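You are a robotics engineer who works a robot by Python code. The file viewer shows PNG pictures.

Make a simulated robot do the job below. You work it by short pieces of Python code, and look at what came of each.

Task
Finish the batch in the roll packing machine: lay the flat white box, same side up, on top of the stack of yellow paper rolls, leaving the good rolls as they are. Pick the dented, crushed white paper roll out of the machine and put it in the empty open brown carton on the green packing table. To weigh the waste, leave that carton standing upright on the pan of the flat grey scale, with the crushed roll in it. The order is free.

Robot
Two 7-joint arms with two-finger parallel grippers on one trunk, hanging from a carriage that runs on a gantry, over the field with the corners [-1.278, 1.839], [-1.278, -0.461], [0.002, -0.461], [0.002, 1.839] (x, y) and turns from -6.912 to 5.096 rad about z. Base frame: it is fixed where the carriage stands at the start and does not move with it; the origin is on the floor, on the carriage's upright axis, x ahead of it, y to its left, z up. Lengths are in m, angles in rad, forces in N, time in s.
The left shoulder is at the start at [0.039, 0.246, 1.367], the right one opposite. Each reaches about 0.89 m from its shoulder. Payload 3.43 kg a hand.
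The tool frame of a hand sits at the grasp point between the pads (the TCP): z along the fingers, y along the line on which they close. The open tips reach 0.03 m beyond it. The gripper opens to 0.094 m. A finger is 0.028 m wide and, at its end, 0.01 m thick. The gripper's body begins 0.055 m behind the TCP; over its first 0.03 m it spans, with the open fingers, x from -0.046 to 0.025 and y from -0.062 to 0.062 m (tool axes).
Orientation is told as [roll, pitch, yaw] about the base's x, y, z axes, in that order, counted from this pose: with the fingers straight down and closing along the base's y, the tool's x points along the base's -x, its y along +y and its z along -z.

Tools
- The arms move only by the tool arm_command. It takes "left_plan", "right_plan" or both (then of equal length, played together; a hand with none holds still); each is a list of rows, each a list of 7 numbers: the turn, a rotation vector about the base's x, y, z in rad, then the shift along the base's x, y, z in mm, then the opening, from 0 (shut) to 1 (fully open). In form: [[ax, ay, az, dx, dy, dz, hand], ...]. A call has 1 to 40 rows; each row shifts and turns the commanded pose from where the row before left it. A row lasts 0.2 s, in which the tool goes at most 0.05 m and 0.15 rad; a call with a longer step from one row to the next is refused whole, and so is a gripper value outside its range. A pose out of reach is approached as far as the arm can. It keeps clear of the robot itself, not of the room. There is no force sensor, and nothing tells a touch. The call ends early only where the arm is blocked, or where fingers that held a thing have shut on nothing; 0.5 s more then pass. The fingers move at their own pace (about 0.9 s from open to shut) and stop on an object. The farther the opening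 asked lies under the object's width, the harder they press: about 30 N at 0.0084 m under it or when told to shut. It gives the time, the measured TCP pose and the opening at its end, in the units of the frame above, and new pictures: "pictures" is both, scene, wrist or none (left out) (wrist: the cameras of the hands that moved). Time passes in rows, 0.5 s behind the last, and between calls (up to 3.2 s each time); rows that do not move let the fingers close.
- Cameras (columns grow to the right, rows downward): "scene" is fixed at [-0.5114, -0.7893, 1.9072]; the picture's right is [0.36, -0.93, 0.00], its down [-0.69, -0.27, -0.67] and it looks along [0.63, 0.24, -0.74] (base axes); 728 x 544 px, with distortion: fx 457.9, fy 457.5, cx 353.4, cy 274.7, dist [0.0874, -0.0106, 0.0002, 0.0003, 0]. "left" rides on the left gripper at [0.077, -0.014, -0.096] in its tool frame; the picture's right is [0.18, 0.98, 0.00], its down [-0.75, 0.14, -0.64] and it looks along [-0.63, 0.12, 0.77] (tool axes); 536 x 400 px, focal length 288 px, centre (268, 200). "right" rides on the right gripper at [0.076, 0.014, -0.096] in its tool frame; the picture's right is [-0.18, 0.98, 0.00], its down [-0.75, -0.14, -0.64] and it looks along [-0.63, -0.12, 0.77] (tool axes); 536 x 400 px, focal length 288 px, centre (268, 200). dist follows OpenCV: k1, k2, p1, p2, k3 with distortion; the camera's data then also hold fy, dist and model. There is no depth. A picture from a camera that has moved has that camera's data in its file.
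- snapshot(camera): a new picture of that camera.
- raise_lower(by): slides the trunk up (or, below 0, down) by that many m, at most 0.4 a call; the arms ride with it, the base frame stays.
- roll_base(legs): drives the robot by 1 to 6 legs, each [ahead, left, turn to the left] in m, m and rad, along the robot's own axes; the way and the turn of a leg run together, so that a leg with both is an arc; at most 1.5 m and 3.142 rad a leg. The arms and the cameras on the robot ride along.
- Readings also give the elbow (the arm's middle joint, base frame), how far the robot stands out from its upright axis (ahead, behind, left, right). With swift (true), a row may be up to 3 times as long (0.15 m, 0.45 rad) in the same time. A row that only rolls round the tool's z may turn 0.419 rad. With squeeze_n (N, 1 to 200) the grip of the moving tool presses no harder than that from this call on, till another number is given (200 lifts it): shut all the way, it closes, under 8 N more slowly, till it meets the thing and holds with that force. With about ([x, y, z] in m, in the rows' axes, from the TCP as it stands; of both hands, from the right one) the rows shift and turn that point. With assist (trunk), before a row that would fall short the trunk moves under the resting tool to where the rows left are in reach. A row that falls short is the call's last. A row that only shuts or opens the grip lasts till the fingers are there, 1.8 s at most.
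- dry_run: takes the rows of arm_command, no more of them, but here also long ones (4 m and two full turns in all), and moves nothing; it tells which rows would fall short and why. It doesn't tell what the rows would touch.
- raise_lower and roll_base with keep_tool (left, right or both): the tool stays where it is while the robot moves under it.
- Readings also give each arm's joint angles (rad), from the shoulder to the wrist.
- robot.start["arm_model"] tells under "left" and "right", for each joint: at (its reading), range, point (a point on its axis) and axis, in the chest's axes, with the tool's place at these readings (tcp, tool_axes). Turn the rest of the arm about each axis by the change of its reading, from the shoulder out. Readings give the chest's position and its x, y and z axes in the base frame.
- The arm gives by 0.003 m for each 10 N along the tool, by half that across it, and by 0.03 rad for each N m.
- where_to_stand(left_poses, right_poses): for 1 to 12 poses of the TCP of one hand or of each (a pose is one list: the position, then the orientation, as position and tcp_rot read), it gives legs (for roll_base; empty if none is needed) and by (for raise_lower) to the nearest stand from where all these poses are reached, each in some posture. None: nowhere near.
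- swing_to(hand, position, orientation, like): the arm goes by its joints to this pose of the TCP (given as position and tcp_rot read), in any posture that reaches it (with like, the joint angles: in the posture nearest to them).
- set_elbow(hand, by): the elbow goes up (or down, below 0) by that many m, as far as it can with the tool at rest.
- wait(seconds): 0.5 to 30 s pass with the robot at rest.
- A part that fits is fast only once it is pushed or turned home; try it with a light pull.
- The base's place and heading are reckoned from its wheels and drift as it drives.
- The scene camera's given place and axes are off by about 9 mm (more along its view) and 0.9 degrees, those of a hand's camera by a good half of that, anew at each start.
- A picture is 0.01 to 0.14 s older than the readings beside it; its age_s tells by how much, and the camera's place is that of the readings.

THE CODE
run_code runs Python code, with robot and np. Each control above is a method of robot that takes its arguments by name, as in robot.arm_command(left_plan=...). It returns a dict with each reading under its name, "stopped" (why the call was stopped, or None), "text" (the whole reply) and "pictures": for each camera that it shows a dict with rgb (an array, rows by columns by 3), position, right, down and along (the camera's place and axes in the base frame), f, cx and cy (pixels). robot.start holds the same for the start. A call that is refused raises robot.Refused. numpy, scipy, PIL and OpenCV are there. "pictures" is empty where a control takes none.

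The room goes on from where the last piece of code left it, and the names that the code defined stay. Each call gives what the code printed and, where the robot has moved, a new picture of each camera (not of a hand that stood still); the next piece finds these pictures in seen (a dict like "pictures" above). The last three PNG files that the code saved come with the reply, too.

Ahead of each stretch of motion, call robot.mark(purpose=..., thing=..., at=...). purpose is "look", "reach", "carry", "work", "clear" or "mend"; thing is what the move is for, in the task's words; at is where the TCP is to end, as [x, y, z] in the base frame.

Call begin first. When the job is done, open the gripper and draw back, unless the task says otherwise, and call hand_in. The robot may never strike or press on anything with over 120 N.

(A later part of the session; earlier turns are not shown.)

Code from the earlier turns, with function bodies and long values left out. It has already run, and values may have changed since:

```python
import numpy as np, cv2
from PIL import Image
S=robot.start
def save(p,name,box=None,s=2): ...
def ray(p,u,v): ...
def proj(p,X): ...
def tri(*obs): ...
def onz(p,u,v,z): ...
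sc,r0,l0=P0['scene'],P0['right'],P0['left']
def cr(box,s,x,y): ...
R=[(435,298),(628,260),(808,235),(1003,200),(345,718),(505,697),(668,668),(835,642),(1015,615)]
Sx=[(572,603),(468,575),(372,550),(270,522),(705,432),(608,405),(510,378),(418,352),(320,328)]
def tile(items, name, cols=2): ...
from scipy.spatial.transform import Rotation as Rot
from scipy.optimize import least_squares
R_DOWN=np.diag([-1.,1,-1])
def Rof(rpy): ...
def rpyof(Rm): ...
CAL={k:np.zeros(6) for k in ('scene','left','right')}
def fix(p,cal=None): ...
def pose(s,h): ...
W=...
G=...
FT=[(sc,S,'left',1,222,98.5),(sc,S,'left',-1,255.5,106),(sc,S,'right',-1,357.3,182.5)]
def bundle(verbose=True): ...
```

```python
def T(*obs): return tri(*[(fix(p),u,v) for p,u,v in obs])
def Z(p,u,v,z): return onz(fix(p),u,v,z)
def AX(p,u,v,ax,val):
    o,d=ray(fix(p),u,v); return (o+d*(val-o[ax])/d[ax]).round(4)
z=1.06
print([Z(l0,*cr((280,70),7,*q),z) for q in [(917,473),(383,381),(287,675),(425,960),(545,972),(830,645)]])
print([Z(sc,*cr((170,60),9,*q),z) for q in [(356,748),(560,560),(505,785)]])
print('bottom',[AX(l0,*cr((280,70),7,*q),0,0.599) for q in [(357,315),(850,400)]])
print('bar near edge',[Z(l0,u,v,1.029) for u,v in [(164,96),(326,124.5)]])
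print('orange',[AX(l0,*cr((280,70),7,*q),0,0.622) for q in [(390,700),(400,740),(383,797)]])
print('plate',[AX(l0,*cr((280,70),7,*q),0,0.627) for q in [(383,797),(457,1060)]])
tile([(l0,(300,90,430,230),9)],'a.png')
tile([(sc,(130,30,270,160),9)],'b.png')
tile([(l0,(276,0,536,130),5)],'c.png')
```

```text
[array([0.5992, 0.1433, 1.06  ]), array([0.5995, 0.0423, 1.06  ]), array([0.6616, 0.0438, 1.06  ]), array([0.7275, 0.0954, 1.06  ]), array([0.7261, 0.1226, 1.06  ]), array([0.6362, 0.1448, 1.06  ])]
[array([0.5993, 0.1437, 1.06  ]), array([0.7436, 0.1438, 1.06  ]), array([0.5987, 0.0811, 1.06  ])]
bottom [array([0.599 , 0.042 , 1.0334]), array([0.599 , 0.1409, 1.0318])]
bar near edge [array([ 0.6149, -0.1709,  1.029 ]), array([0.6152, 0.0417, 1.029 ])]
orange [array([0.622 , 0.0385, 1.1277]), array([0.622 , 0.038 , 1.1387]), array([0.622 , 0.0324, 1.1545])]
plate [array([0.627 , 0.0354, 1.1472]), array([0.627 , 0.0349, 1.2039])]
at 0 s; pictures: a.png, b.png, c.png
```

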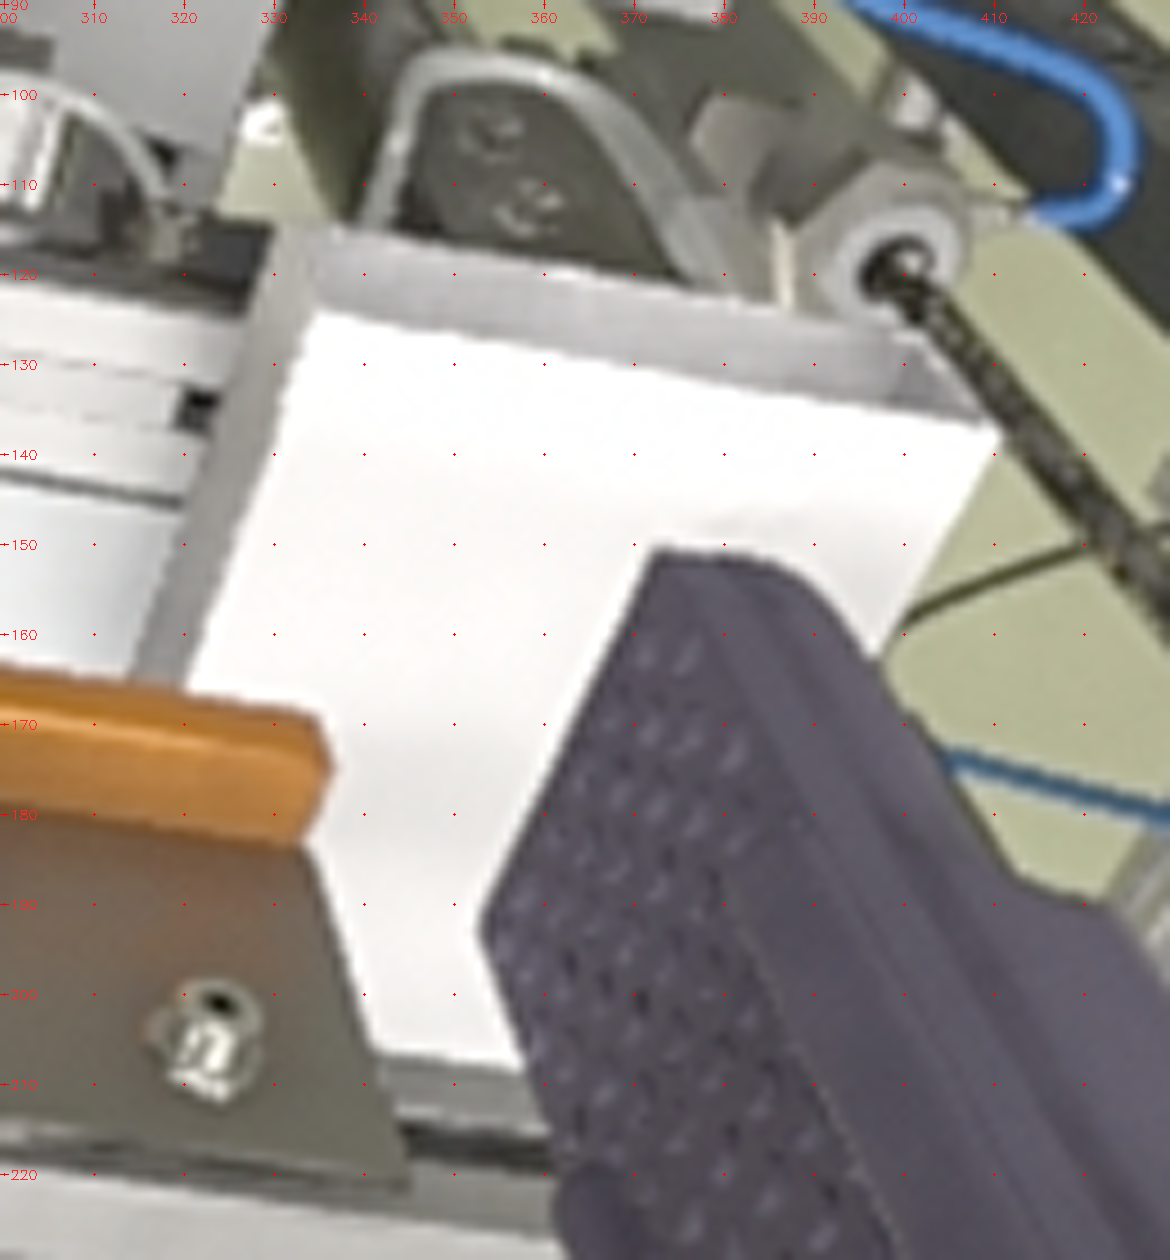

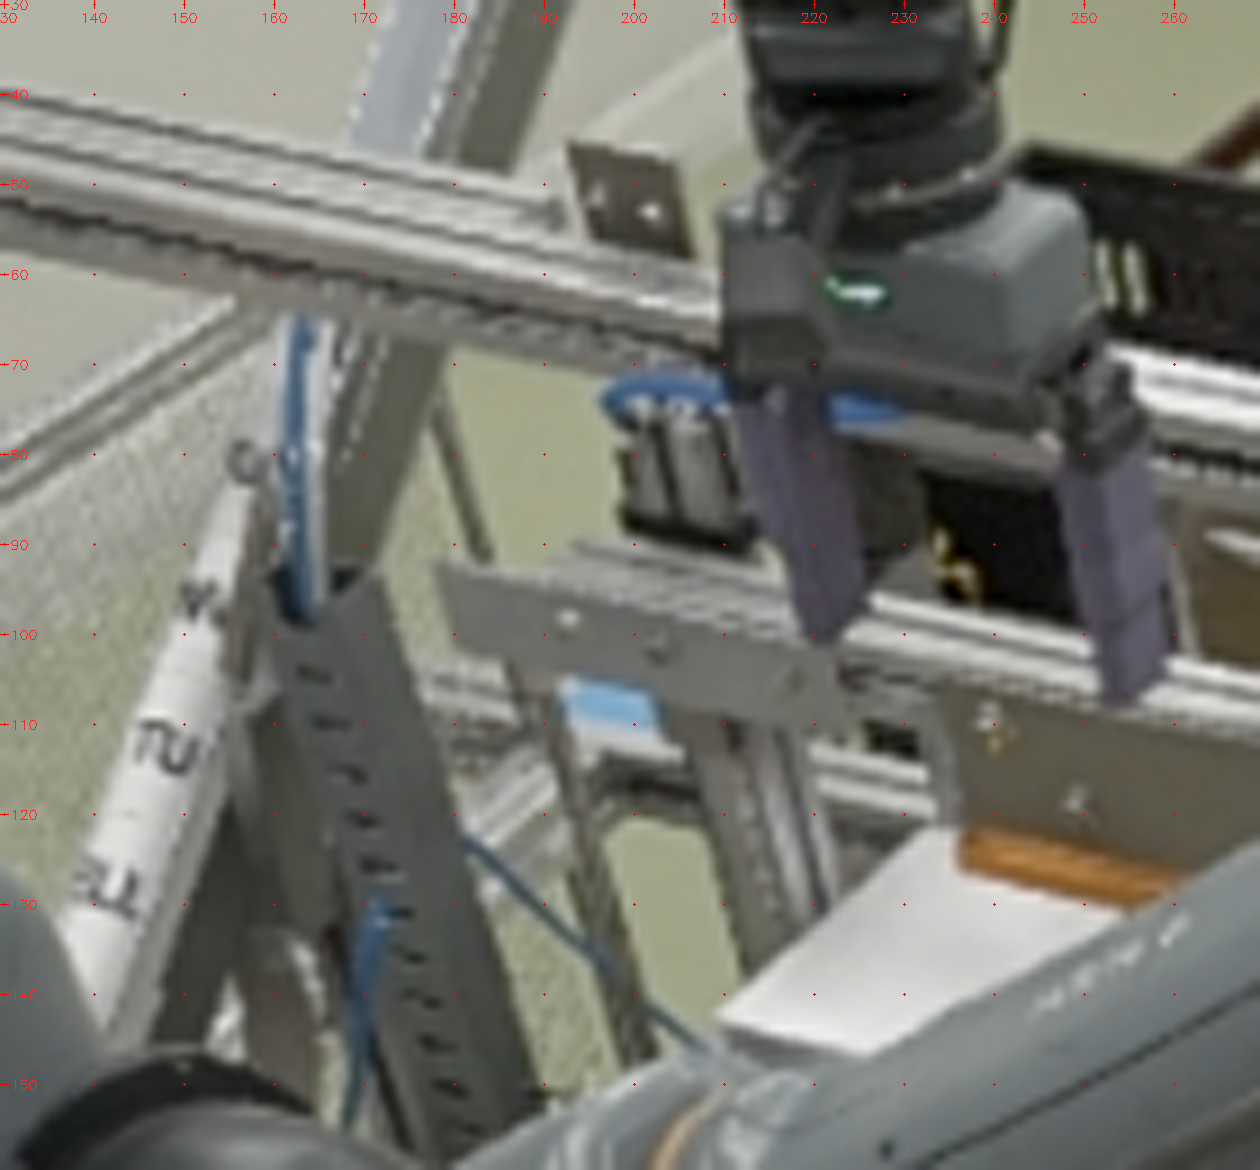

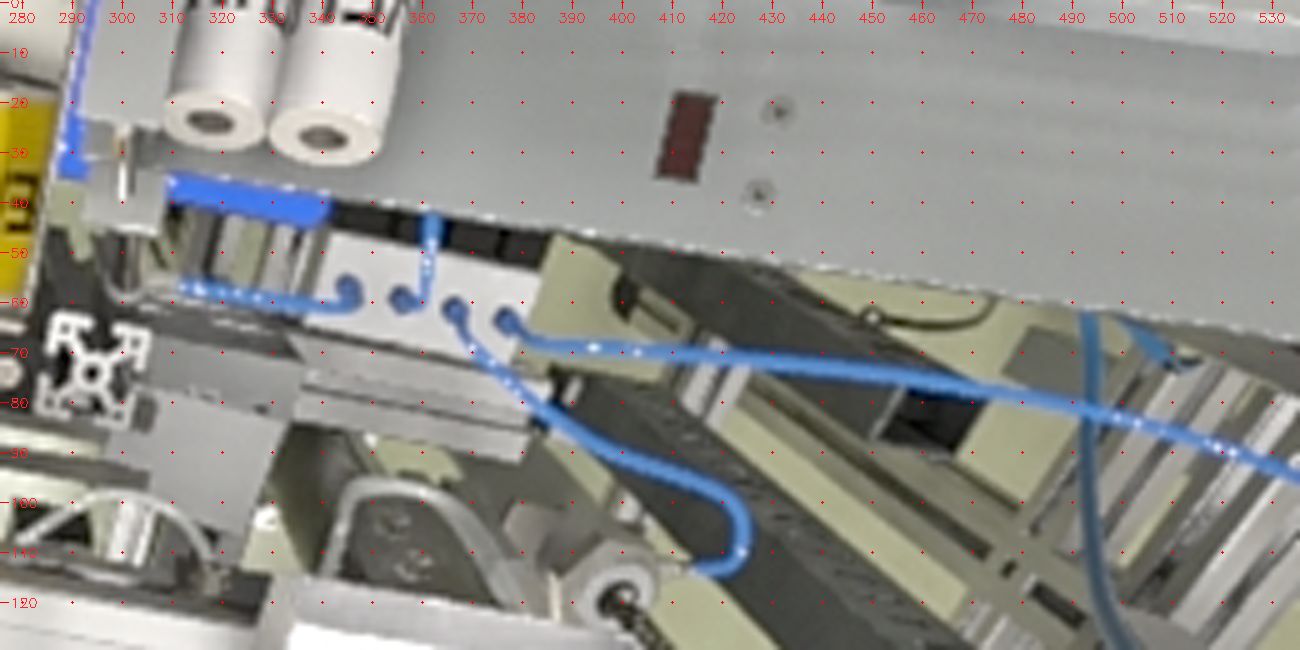

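```python
tile([(sc,(305,365,425,490),8)],'a.png')
tile([(sc,(420,395,580,544),7)],'b.png')
tile([(r0,(360,68,412,112),20)],'c.png')
# roll top ellipse
im=r0['rgb'][80:110,372:408].astype(float).mean(2)
big=cv2.resize(im,None,fx=8,fy=8,interpolation=cv2.INTER_CUBIC)
cs,_=cv2.findContours((big>185).astype(np.uint8),cv2.RETR_EXTERNAL,cv2.CHAIN_APPROX_NONE)
c=max(cs,key=cv2.contourArea)[:,0,:]
pts=np.array([Z(r0,*cr((372,80),8,*q),0.919) for q in c])
print(cv2.fitEllipse((pts[:,:2]*1000).astype(np.float32)))
for z in (0.8,0.9):
    print(z,'scale',[Z(sc,*cr((230,330),3,*q),z+.02) for q in [(358,128),(548,188),(462,450),(255,365),(437,402)]])
    print(z,'carton',[Z(sc,*cr((230,330),3,*q),z+.06) for q in [(670,220),(1018,338),(1003,618),(608,458)]])
    print(z,'table',[Z(sc,u,v,z) for u,v in [(297,325),(727,463),(175,537)]])
AM=S['arm_model']
def fk(h,q,chest=None,Rc=np.eye(3)):
    m=AM[h]; Rm=np.eye(3); t=np.zeros(3); P=[]
    for i in range(7):
        p=np.array(m['point'][i]); P.append(Rm@p+t)
        Ri=Rot.from_rotvec(np.array(m['axis'][i])/np.linalg.norm(m['axis'][i])*(q[i]-m['at'][i])).as_matrix()
        t=Rm@(p-Ri@p)+t; Rm=Rm@Ri
    P.append(Rm@np.array(m['tcp'])+t)
    c=np.array(S['chest position']) if chest is None else np.array(chest)
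    return np.array(P)@Rc.T+c, Rc@Rm@np.array(m['tool_axes']).T
print(fk('right',S['right_joint angles']))
```

```text
((471.48101806640625, -250.00558471679688), (20.23844337463379, 33.45608139038086), 0.5181920528411865)
0.8 scale [array([ 0.087 , -0.5526,  0.82  ]), array([ 0.0919, -0.7261,  0.82  ]), array([-0.1371, -0.7236,  0.82  ]), array([-0.1356, -0.553 ,  0.82  ]), array([-0.1112, -0.6949,  0.82  ])]
0.8 carton [array([ 0.0787, -0.828 ,  0.86  ]), array([ 0.0819, -1.09  ,  0.86  ]), array([-0.1164, -1.0884,  0.86  ]), array([-0.1175, -0.825 ,  0.86  ])]
0.8 table [array([ 0.1905, -0.3472,  0.8   ]), array([ 0.2015, -1.4324,  0.8   ]), array([-0.389 , -0.3482,  0.8   ])]
0.9 scale [array([ 0.0324, -0.5743,  0.92  ]), array([ 0.0368, -0.7318,  0.92  ]), array([-0.171 , -0.7295,  0.92  ]), array([-0.1697, -0.5747,  0.92  ]), array([-0.1475, -0.7035,  0.92  ])]
0.9 carton [array([ 0.0228, -0.8242,  0.96  ]), array([ 0.0257, -1.061 ,  0.96  ]), array([-0.1536, -1.0596,  0.96  ]), array([-0.1546, -0.8215,  0.96  ])]
0.9 table [array([ 0.1274, -0.3871,  0.9   ]), array([ 0.1375, -1.3739,  0.9   ]), array([-0.3995, -0.3881,  0.9   ])]
(array([[ 0.0401    , -0.1729    ,  1.3666    ],
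       [ 0.0401    , -0.2459    ,  1.3666    ],
       [ 0.0479208 , -0.33150658,  1.42088663],
       [ 0.09687532, -0.52653784,  1.55041899],
       [ 0.3404367 , -0.38456987,  1.51066636],
       [ 0.36707574, -0.41373931,  1.44322902],
       [ 0.36701824, -0.41371628,  1.38822905],
       [ 0.36687711, -0.41375974,  1.2532291 ]]), array([[-9.99999458e-01,  4.26552647e-05, -1.04537982e-03],
       [ 4.25310875e-05,  1.00000004e+00,  1.18810232e-04],
       [ 1.04535484e-03,  1.18765707e-04, -9.99999492e-01]]))
at 0 s; pictures: a.png, b.png, c.png
```

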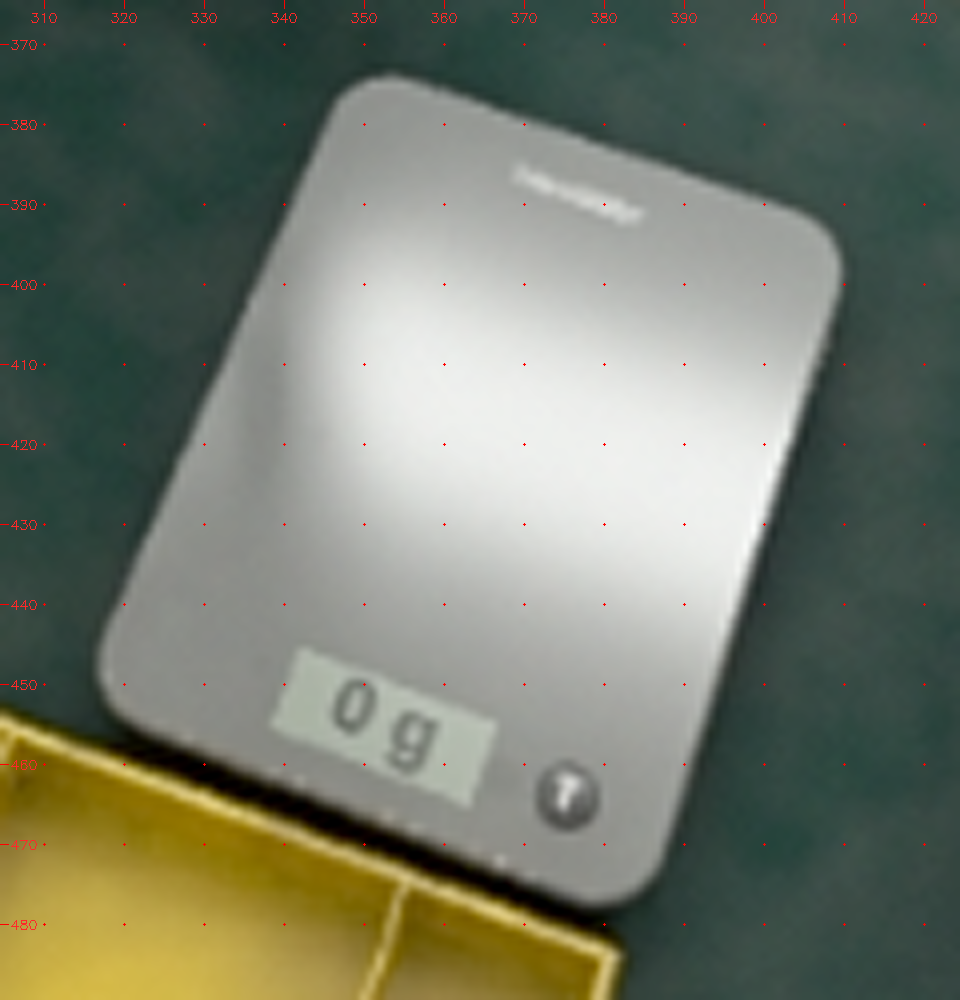

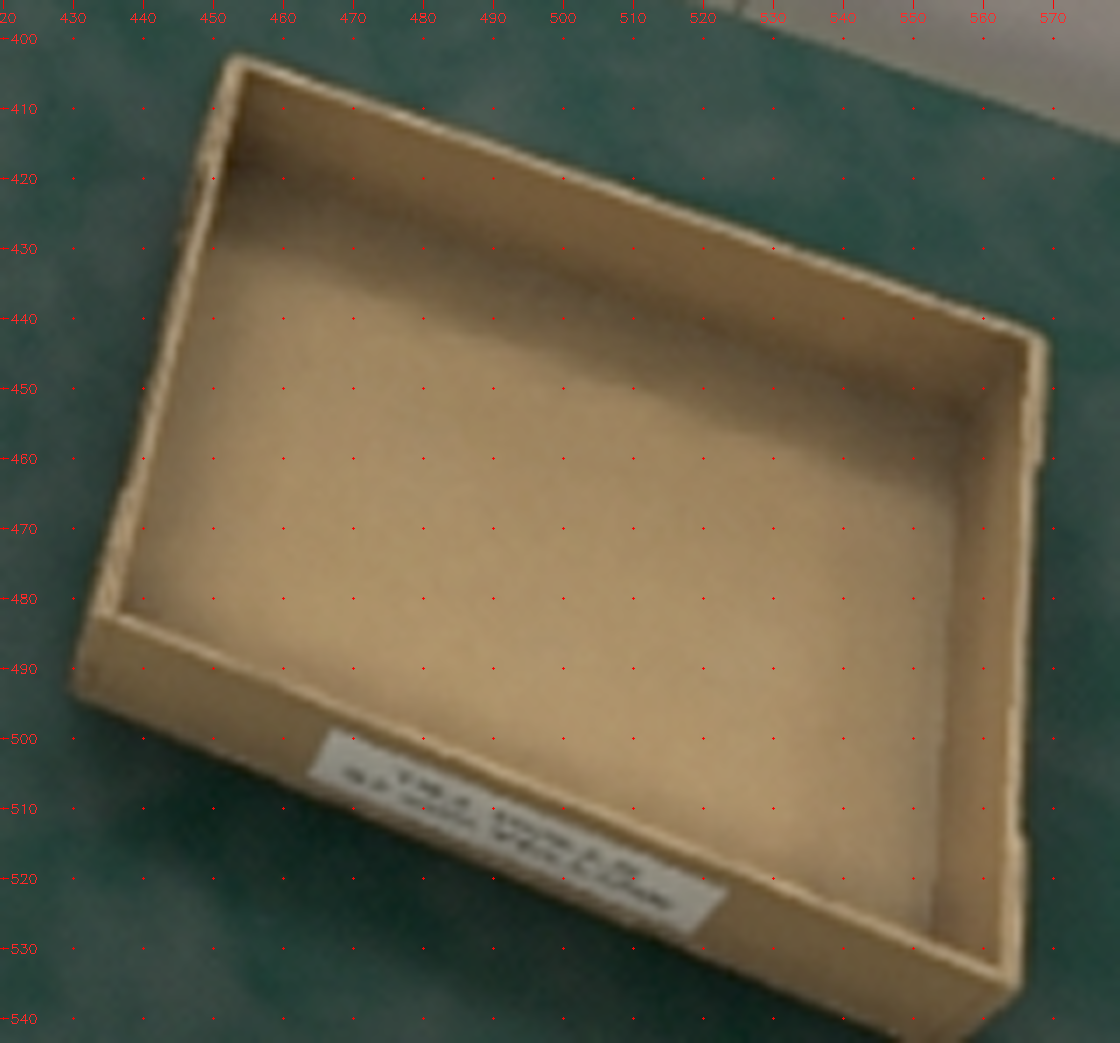

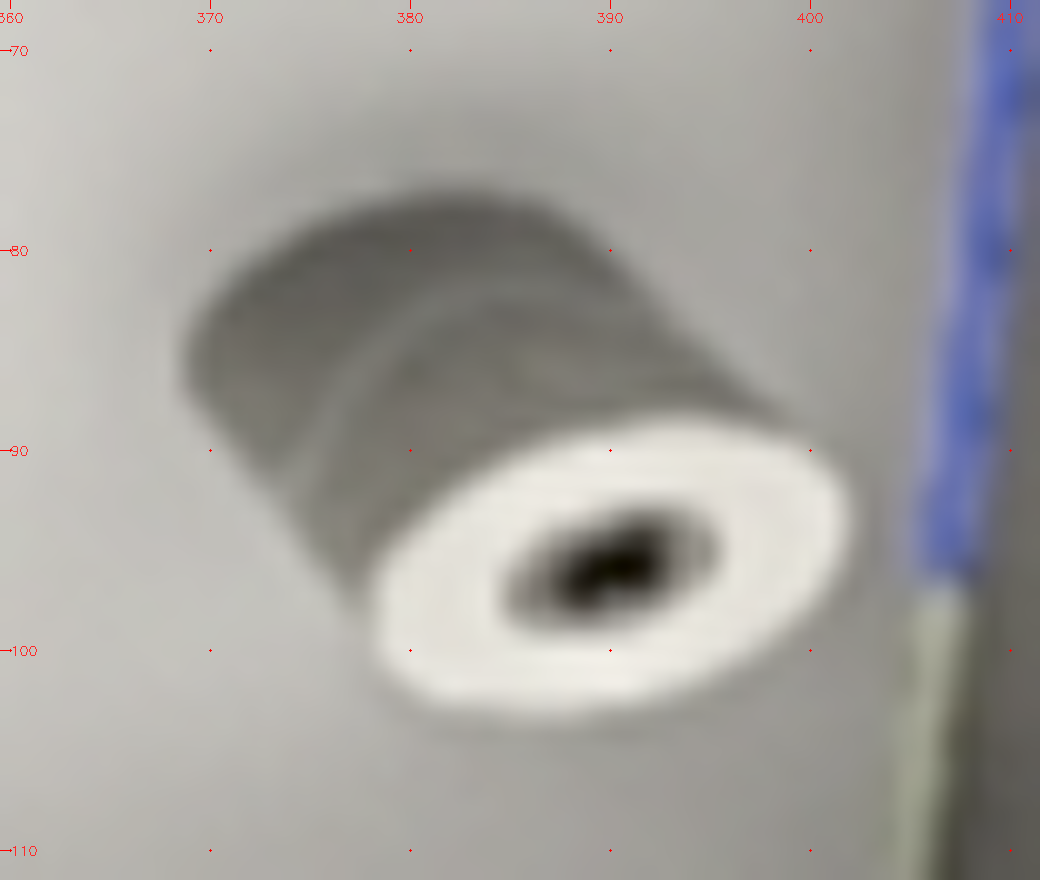

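```python
from scipy.spatial.transform import Slerp
ST=dict(S); LOG=[]
def upd(r):
    global ST
    ST={**ST,**{k:v for k,v in r.items() if k!='pictures'}}
    for k,p in r.get('pictures',{}).items(): p['cam']=k
    LOG.append(r); return r
def show(r,h=None):
    print(r['text'])
GR={'left':1.0,'right':1.0}
def plan(h,way,vmax=0.04,wmax=0.13,blend=0.05,n=None,start=None,nmin=3):
    """way: list of (pos,R or None,grip or None); smooth path through them (corners rounded)"""
    p0,R0=pose(ST,h) if start is None else start
    Ps=[p0];Rs=[R0];Gs=[GR[h]]
    for p,Rm,g in way:
        Ps.append(np.array(p,float));Rs.append(Rs[-1] if Rm is None else Rm);Gs.append(Gs[-1] if g is None else g)
    Ps=np.array(Ps);RR=Rot.from_matrix(np.array(Rs))
    d=[max(np.linalg.norm(Ps[i+1]-Ps[i])/vmax,(RR[i+1]*RR[i].inv()).magnitude()/wmax,1e-3) for i in range(len(way))]
    t=np.concatenate([[0],np.cumsum(d)]);Tt=t[-1]
    if n is None: n=max(nmin,int(np.ceil(Tt+2)))
    w=np.minimum(1,np.minimum(np.arange(1,n+1),np.arange(n,0,-1))/3.);s=np.concatenate([[0],np.cumsum(w)])/w.sum()*Tt
    sl=Slerp(t,RR);b=blend/vmax
    def at(x):
        hw=min(b,x,Tt-x); xs=np.clip(x+np.linspace(-1,1,11)*max(hw,0),0,Tt)
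        return np.array([np.interp(xs,t,Ps[:,k]).mean() for k in range(3)]),sl(xs).mean(),float(np.interp(x,t,Gs))
    q=[at(min(x,Tt)) for x in s]
    return [[*map(float,(q[i+1][1]*q[i][1].inv()).as_rotvec()),*map(float,(q[i+1][0]-q[i][0])*1000),min(1.,max(0.,q[i+1][2]))] for i in range(n)]
def go(h,rows,pictures='both',**k):
    r=upd(robot.arm_command(**{h+'_plan':rows},pictures=pictures,**k)); GR[h]=rows[-1][6]
    print('stopped',r['stopped'],'| pos',r[h+'_position'],'rot',r[h+'_tcp_rot'],'w',r[h+'_grip_width'],'q',r[h+'_joint angles'],'elbow',r[h+'_elbow'],'chest',r['chest position'])
    return r
R90=Rof([0,0,np.pi/2])
rows=plan('right',[([0.4715,-0.25,1.14],R90,0.7),([0.4715,-0.25,0.915],R90,0.6)])
print(len(rows)); print(robot.dry_run(right_plan=rows)['text'])
```

```text
20
right hand would fall short: row 17, 18, 19, 20 (row 17: joint 1, 2 at its end (1 is at the shoulder); short by 0.019 m and 0.0 rad; another posture of the arm reaches the last pose; with assist the robot looks for a place from which the rows are in reach)
at 0 s; pictures: scene
```

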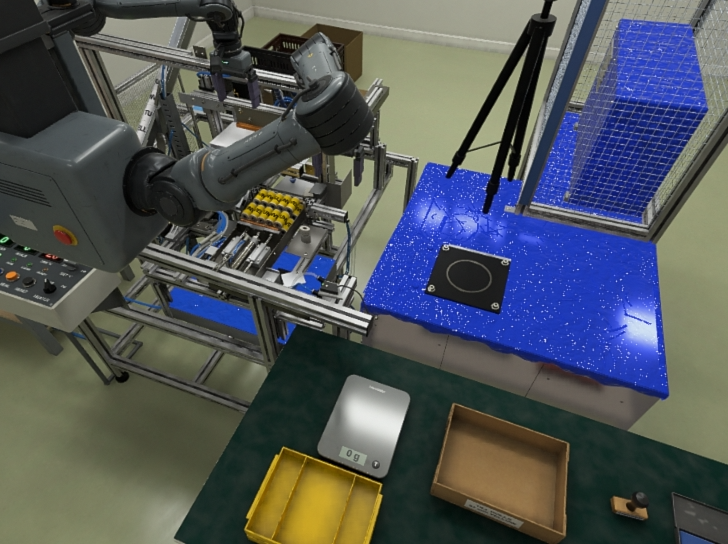

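```python
def ik(h,p,Rm,q0,chest=None,Rc=np.eye(3),w=0.003):
    lo,hi=np.array(AM[h]['range']).T
    q0=np.clip(q0,lo+1e-3,hi-1e-3)
    def f(q):
        P,R_=fk(h,q,chest,Rc)
        return np.concatenate([P[-1]-p,0.3*Rot.from_matrix(R_@Rm.T).as_rotvec(),w*(q-q0)])
    s=least_squares(f,q0,bounds=(lo,hi),max_nfev=60)
    return s.x,np.linalg.norm(s.fun[:6])
def family(h,p,Rm,chest=None,Rc=np.eye(3),n=30):
    lo,hi=np.array(AM[h]['range']).T; rng=np.random.default_rng(0); out=[]
    for i in range(n):
        q,e=ik(h,np.array(p),Rm,rng.uniform(lo,hi),chest,Rc,w=0.001)
        if e<0.002 and all(np.abs(q-o).max()>0.25 for o in out): out.append(q)
    out.sort(key=lambda q:q[0])
    for q in out: print('  ',q.round(2),'elbow',fk(h,q,chest,Rc)[0][3].round(2),'margin',np.minimum(q-lo,hi-q).min().round(2))
    return out
def Raxes(z,x):
    z=np.array(z,float);z/=np.linalg.norm(z);x=np.array(x,float);x-=z*(x@z);x/=np.linalg.norm(x)
    return np.stack([x,np.cross(z,x),z],1)
print('pre roll');family('right',[0.4715,-0.25,1.14],R90,n=20)
print('roll');family('right',[0.4715,-0.25,0.915],R90,n=20)
print('carton');family('right',[-0.02,-0.95,0.85],R90,chest=[0,-0.2,1.3666],n=20)
for cx in (1,-1):
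    print('left box cam y',cx);family('left',[0.6,0.093,1.046],Raxes([1,0,0],[0,cx,0]),n=20)
    print('left place cam y',cx);family('left',[0.41,-0.11,0.96],Raxes([1,0,0],[0,cx,0]),n=20)
```

```text
pre roll
   [-0.82  2.57  0.63  1.95 -0.92  0.4   1.21] elbow [ 0.27 -0.42  1.55] margin 0.0
   [ 1.85  0.81 -1.83  1.87 -1.47  0.17  1.05] elbow [ 0.29 -0.47  1.43] margin 0.0
   [ 2.35  0.54 -2.57  1.95 -0.86  0.42  1.23] elbow [ 0.27 -0.41  1.56] margin 0.0
roll
   [ 0.14  0.05 -0.08  1.72  0.22 -1.86 -1.71] elbow [ 0.12 -0.26  1.04] margin 0.15
   [ 0.15 -0.09  0.16  1.71 -0.38 -1.86 -1.34] elbow [ 0.12 -0.22  1.04] margin 0.14
   [ 0.24  0.23 -0.4   1.63  1.   -1.94 -2.19] elbow [ 0.15 -0.31  1.05] margin 0.07
   [ 1.1   0.74 -1.45  1.56 -1.35 -0.34  0.76] elbow [ 0.28 -0.45  1.25] margin 0.11
   [ 1.77  0.47 -2.57  1.68 -0.66  0.09  1.16] elbow [ 0.35 -0.39  1.4 ] margin 0.0
carton
   [-1.15  1.65 -0.78  1.23  0.39  0.35  0.2 ] elbow [ 0.05 -0.79  1.35] margin 0.0
   [-0.83  0.74  1.04  0.98 -1.28 -0.44 -1.34] elbow [-0.12 -0.69  1.2 ] margin 0.19
   [-0.07  0.37  1.78  1.22 -0.48 -1.6  -2.86] elbow [ 0.01 -0.6   1.06] margin 0.15
   [ 0.06  1.63 -1.84  1.25  0.23  0.38  0.07] elbow [ 0.03 -0.79  1.36] margin 0.73
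   [ 0.07  0.52  1.61  1.02  1.18 -1.48  1.93] elbow [ 0.06 -0.64  1.09] margin 0.28
   [ 0.99  1.71 -2.57  1.26 -0.    0.39 -0.12] elbow [-0.   -0.78  1.36] margin 0.0
   [1.72 1.46 2.57 1.22 0.46 0.33 0.26] elbow [ 0.06 -0.78  1.34] margin 0.0
   [2.61 1.51 1.83 1.24 0.29 0.37 0.13] elbow [ 0.04 -0.79  1.35] margin 0.36
   [2.97 1.51 1.51 1.25 0.25 0.37 0.09] elbow [ 0.04 -0.79  1.36] margin 0.0
left box cam y 1
   [-0.07 -0.4  -0.08  1.68  0.05 -0.05 -1.98] elbow [0.05 0.11 1.05] margin 0.0
   [ 0.06  0.02 -0.53  1.66  0.53 -0.13 -1.6 ] elbow [0.09 0.24 1.03] margin 0.42
   [ 0.61  0.42 -1.43  1.56  1.15 -0.55 -1.07] elbow [0.23 0.36 1.11] margin 0.31
   [ 0.91  0.41 -1.88  1.52  1.35 -0.8  -0.87] elbow [0.29 0.36 1.16] margin 0.12
   [ 1.11  0.34 -2.2   1.49  1.47 -1.   -0.74] elbow [0.33 0.34 1.21] margin 0.0
left place cam y 1
   [-0.35 -0.4  -0.7   1.39  0.6   0.48 -1.88] elbow [-0.04  0.1   1.07] margin 0.0
   [ 0.2  -0.17 -1.51  1.14  1.47 -0.17 -1.31] elbow [0.11 0.16 1.05] margin 0.0
   [ 1.01 -0.25 -2.19  1.34 -0.83 -2.    1.41] elbow [0.3  0.14 1.18] margin 0.01
   [ 1.14 -0.29 -2.39  1.42 -0.26 -1.94  1.03] elbow [0.32 0.13 1.21] margin 0.06
   [ 1.18 -0.33 -2.5   1.43  0.02 -1.94  0.84] elbow [0.32 0.12 1.22] margin 0.07
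left box cam y -1
   [-0.07 -0.4  -0.08  1.68  0.05 -0.04  1.16] elbow [0.05 0.11 1.05] margin 0.0
   [ 0.   -0.1  -0.4   1.67  0.4  -0.09  1.44] elbow [0.07 0.2  1.03] margin 0.3
   [ 0.13  0.12 -0.66  1.65  0.66 -0.18  1.64] elbow [0.11 0.27 1.03] margin 0.52
   [ 0.56  0.41 -1.36  1.57  1.12 -0.51  2.04] elbow [0.22 0.35 1.1 ] margin 0.35
   [ 0.9   0.42 -1.87  1.52  1.34 -0.79  2.26] elbow [0.29 0.36 1.16] margin 0.12
   [ 1.59  0.02 -2.5   1.59 -1.01 -1.57 -1.2 ] elbow [0.38 0.23 1.35] margin 0.06
   [ 1.62  0.04 -2.55  1.64 -0.71 -1.58 -1.45] elbow [0.38 0.24 1.36] margin 0.02
left place cam y -1
   [-0.35 -0.4  -0.7   1.38  0.6   0.48  1.26] elbow [-0.04  0.1   1.07] margin 0.0
   [ 0.13 -0.18 -1.39  1.18  1.38 -0.06  1.78] elbow [0.09 0.16 1.04] margin 0.08
   [ 1.08 -0.27 -2.28  1.39 -0.57 -1.97 -1.91] elbow [0.31 0.13 1.2 ] margin 0.04
at 0 s; pictures: none, as the robot has not moved
```

```python
for zt in (1.14,1.08):
    qg,e=ik('right',np.array([0.4715,-0.25,zt]),R90,np.array([1.95,0.68,-2.1,1.9,-1.2,0.3,1.1]));print(qg.round(2),e)
    q0=np.array(S['right_joint angles'])
    for a in np.linspace(0,1,9):
        P,R_=fk('right',q0+a*(qg-q0));print(P[-1].round(3),P[3].round(2),rpyof(R_).round(2))
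for dz in (0.06,0.09,0.12):
    rows=plan('right',[([0.4715,-0.25,1.14+dz],R90,0.7),([0.4715,-0.25,0.915+dz],R90,0.6)])
    print(dz,robot.dry_run(right_plan=rows)['text'])
```

```text
[ 2.06  0.75 -2.11  1.9  -1.27  0.27  1.1 ] 4.3708577599514346e-06
[ 0.367 -0.414  1.253] [ 0.1  -0.53  1.55] [ 0.  0. -0.]
[ 0.354 -0.447  1.228] [ 0.05 -0.56  1.5 ] [ 0.15 -0.06 -0.02]
[ 0.354 -0.441  1.189] [ 0.04 -0.58  1.44] [ 0.31 -0.11  0.05]
[ 0.37  -0.403  1.152] [ 0.06 -0.59  1.38] [ 0.43 -0.19  0.19]
[ 0.392 -0.345  1.128] [ 0.11 -0.58  1.34] [ 0.48 -0.28  0.4 ]
[ 0.412 -0.283  1.117] [ 0.16 -0.56  1.33] [ 0.44 -0.35  0.69]
[ 0.427 -0.238  1.115] [ 0.22 -0.53  1.36] [ 0.31 -0.35  1.02]
[ 0.445 -0.225  1.119] [ 0.26 -0.5   1.41] [ 0.14 -0.23  1.34]
[ 0.472 -0.25   1.14 ] [ 0.28 -0.46  1.48] [ 0.   -0.    1.57]
[ 1.94  0.74 -2.16  1.88 -1.18  0.17  1.09] 6.132531486589926e-06
[ 0.367 -0.414  1.253] [ 0.1  -0.53  1.55] [ 0.  0. -0.]
[ 0.355 -0.448  1.222] [ 0.06 -0.56  1.5 ] [ 0.15 -0.05 -0.02]
[ 0.356 -0.444  1.177] [ 0.04 -0.58  1.44] [ 0.3  -0.11  0.04]
[ 0.37  -0.406  1.132] [ 0.06 -0.59  1.38] [ 0.42 -0.18  0.18]
[ 0.391 -0.346  1.1  ] [ 0.11 -0.58  1.34] [ 0.47 -0.26  0.38]
[ 0.41  -0.283  1.081] [ 0.16 -0.56  1.32] [ 0.44 -0.33  0.66]
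[ 0.424 -0.236  1.07 ] [ 0.22 -0.53  1.34] [ 0.31 -0.33  0.99]
[ 0.442 -0.223  1.067] [ 0.27 -0.5   1.38] [ 0.14 -0.23  1.31]
[ 0.472 -0.25   1.08 ] [ 0.3  -0.45  1.45] [0.   0.   1.57]
0.06 right hand would fall short: row 19, 20 (row 19: joint 1, 2 at its end (1 is at the shoulder); short by 0.025 m and 0.0 rad; another posture of the arm reaches the last pose; with assist the robot looks for a place from which the rows are in reach)
0.09 right hand would fall short: row 20 (row 20: joint 1, 2 at its end (1 is at the shoulder); short by 0.008 m and 0.0 rad; another posture of the arm reaches the last pose; with assist the robot looks for a place from which the rows are in reach)
0.12 every row is in reach
at 0 s; pictures: scene
```

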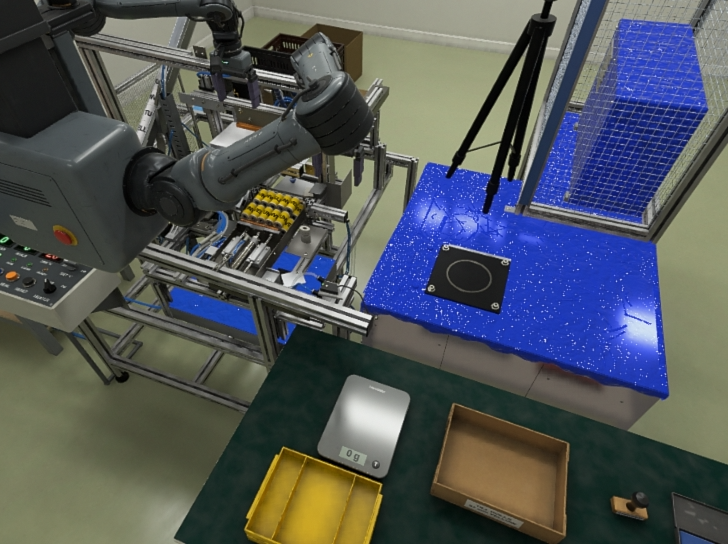

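```python
robot.mark(purpose="reach",thing="crushed white paper roll",at=[0.4715,-0.25,0.915])
r=upd(robot.swing_to(hand='right',position=[0.455,-0.255,1.16],orientation=[0,0,np.pi/2],like=[2.1,0.72,-2.2,1.93,-1.2,0.3,1.1]));print(r['text'])
S1=dict(ST)
```

```text
clock: 5.2
left_position: [0.5344, -0.0509, 1.2984]
left_tcp_rot: [0.001, 0.0, 0.0]
left_grip_width: 0.094
left_joint angles: [2.176, -0.19, -2.018, 0.998, -1.459, 0.796, 2.665]
left_elbow: [0.3148, 0.1553, 1.5429]
right_position: [0.4554, -0.2548, 1.1593]
right_tcp_rot: [0.0, -0.002, 1.574]
right_grip_width: 0.0941
right_joint angles: [2.131, 0.782, -2.129, 1.967, -1.286, 0.304, 1.117]
right_elbow: [0.2686, -0.4665, 1.4905]
trunk travel left (down, up): [-0.52, 0.261]
robot x, y, heading: [-0.0017, 0.0004, -0.005]
stands out: [0.589, 0.094, 0.313, 0.546]
chest position: [0.0001, 0.0003, 1.3669]
chest axes: [[1.0, 0.0, 0.0], [0.0, 1.0, 0.0], [0.0, 0.0, 1.0]]
at 5 s; pictures: scene, right
```

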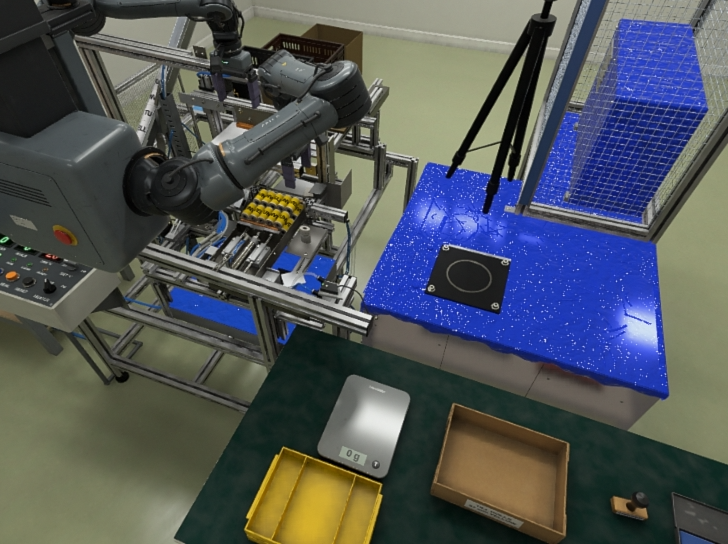

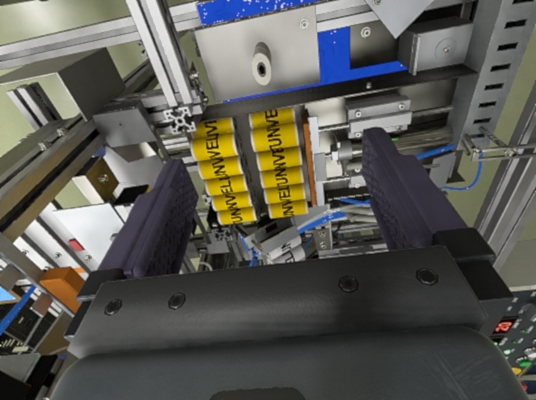

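```python
def keep():
    for k,p in seen.items(): p['cam']=k
    return dict(seen)
K1=keep(); r1=K1['right']; sc1=K1['scene']
tile([(r1,(160,0,380,270),5)],'a.png')
tile([(r1,(320,0,536,260),5)],'b.png')
tile([(sc1,(170,180,380,340),7)],'c.png')
```

```text
at 5 s; pictures: a.png, b.png, c.png
```

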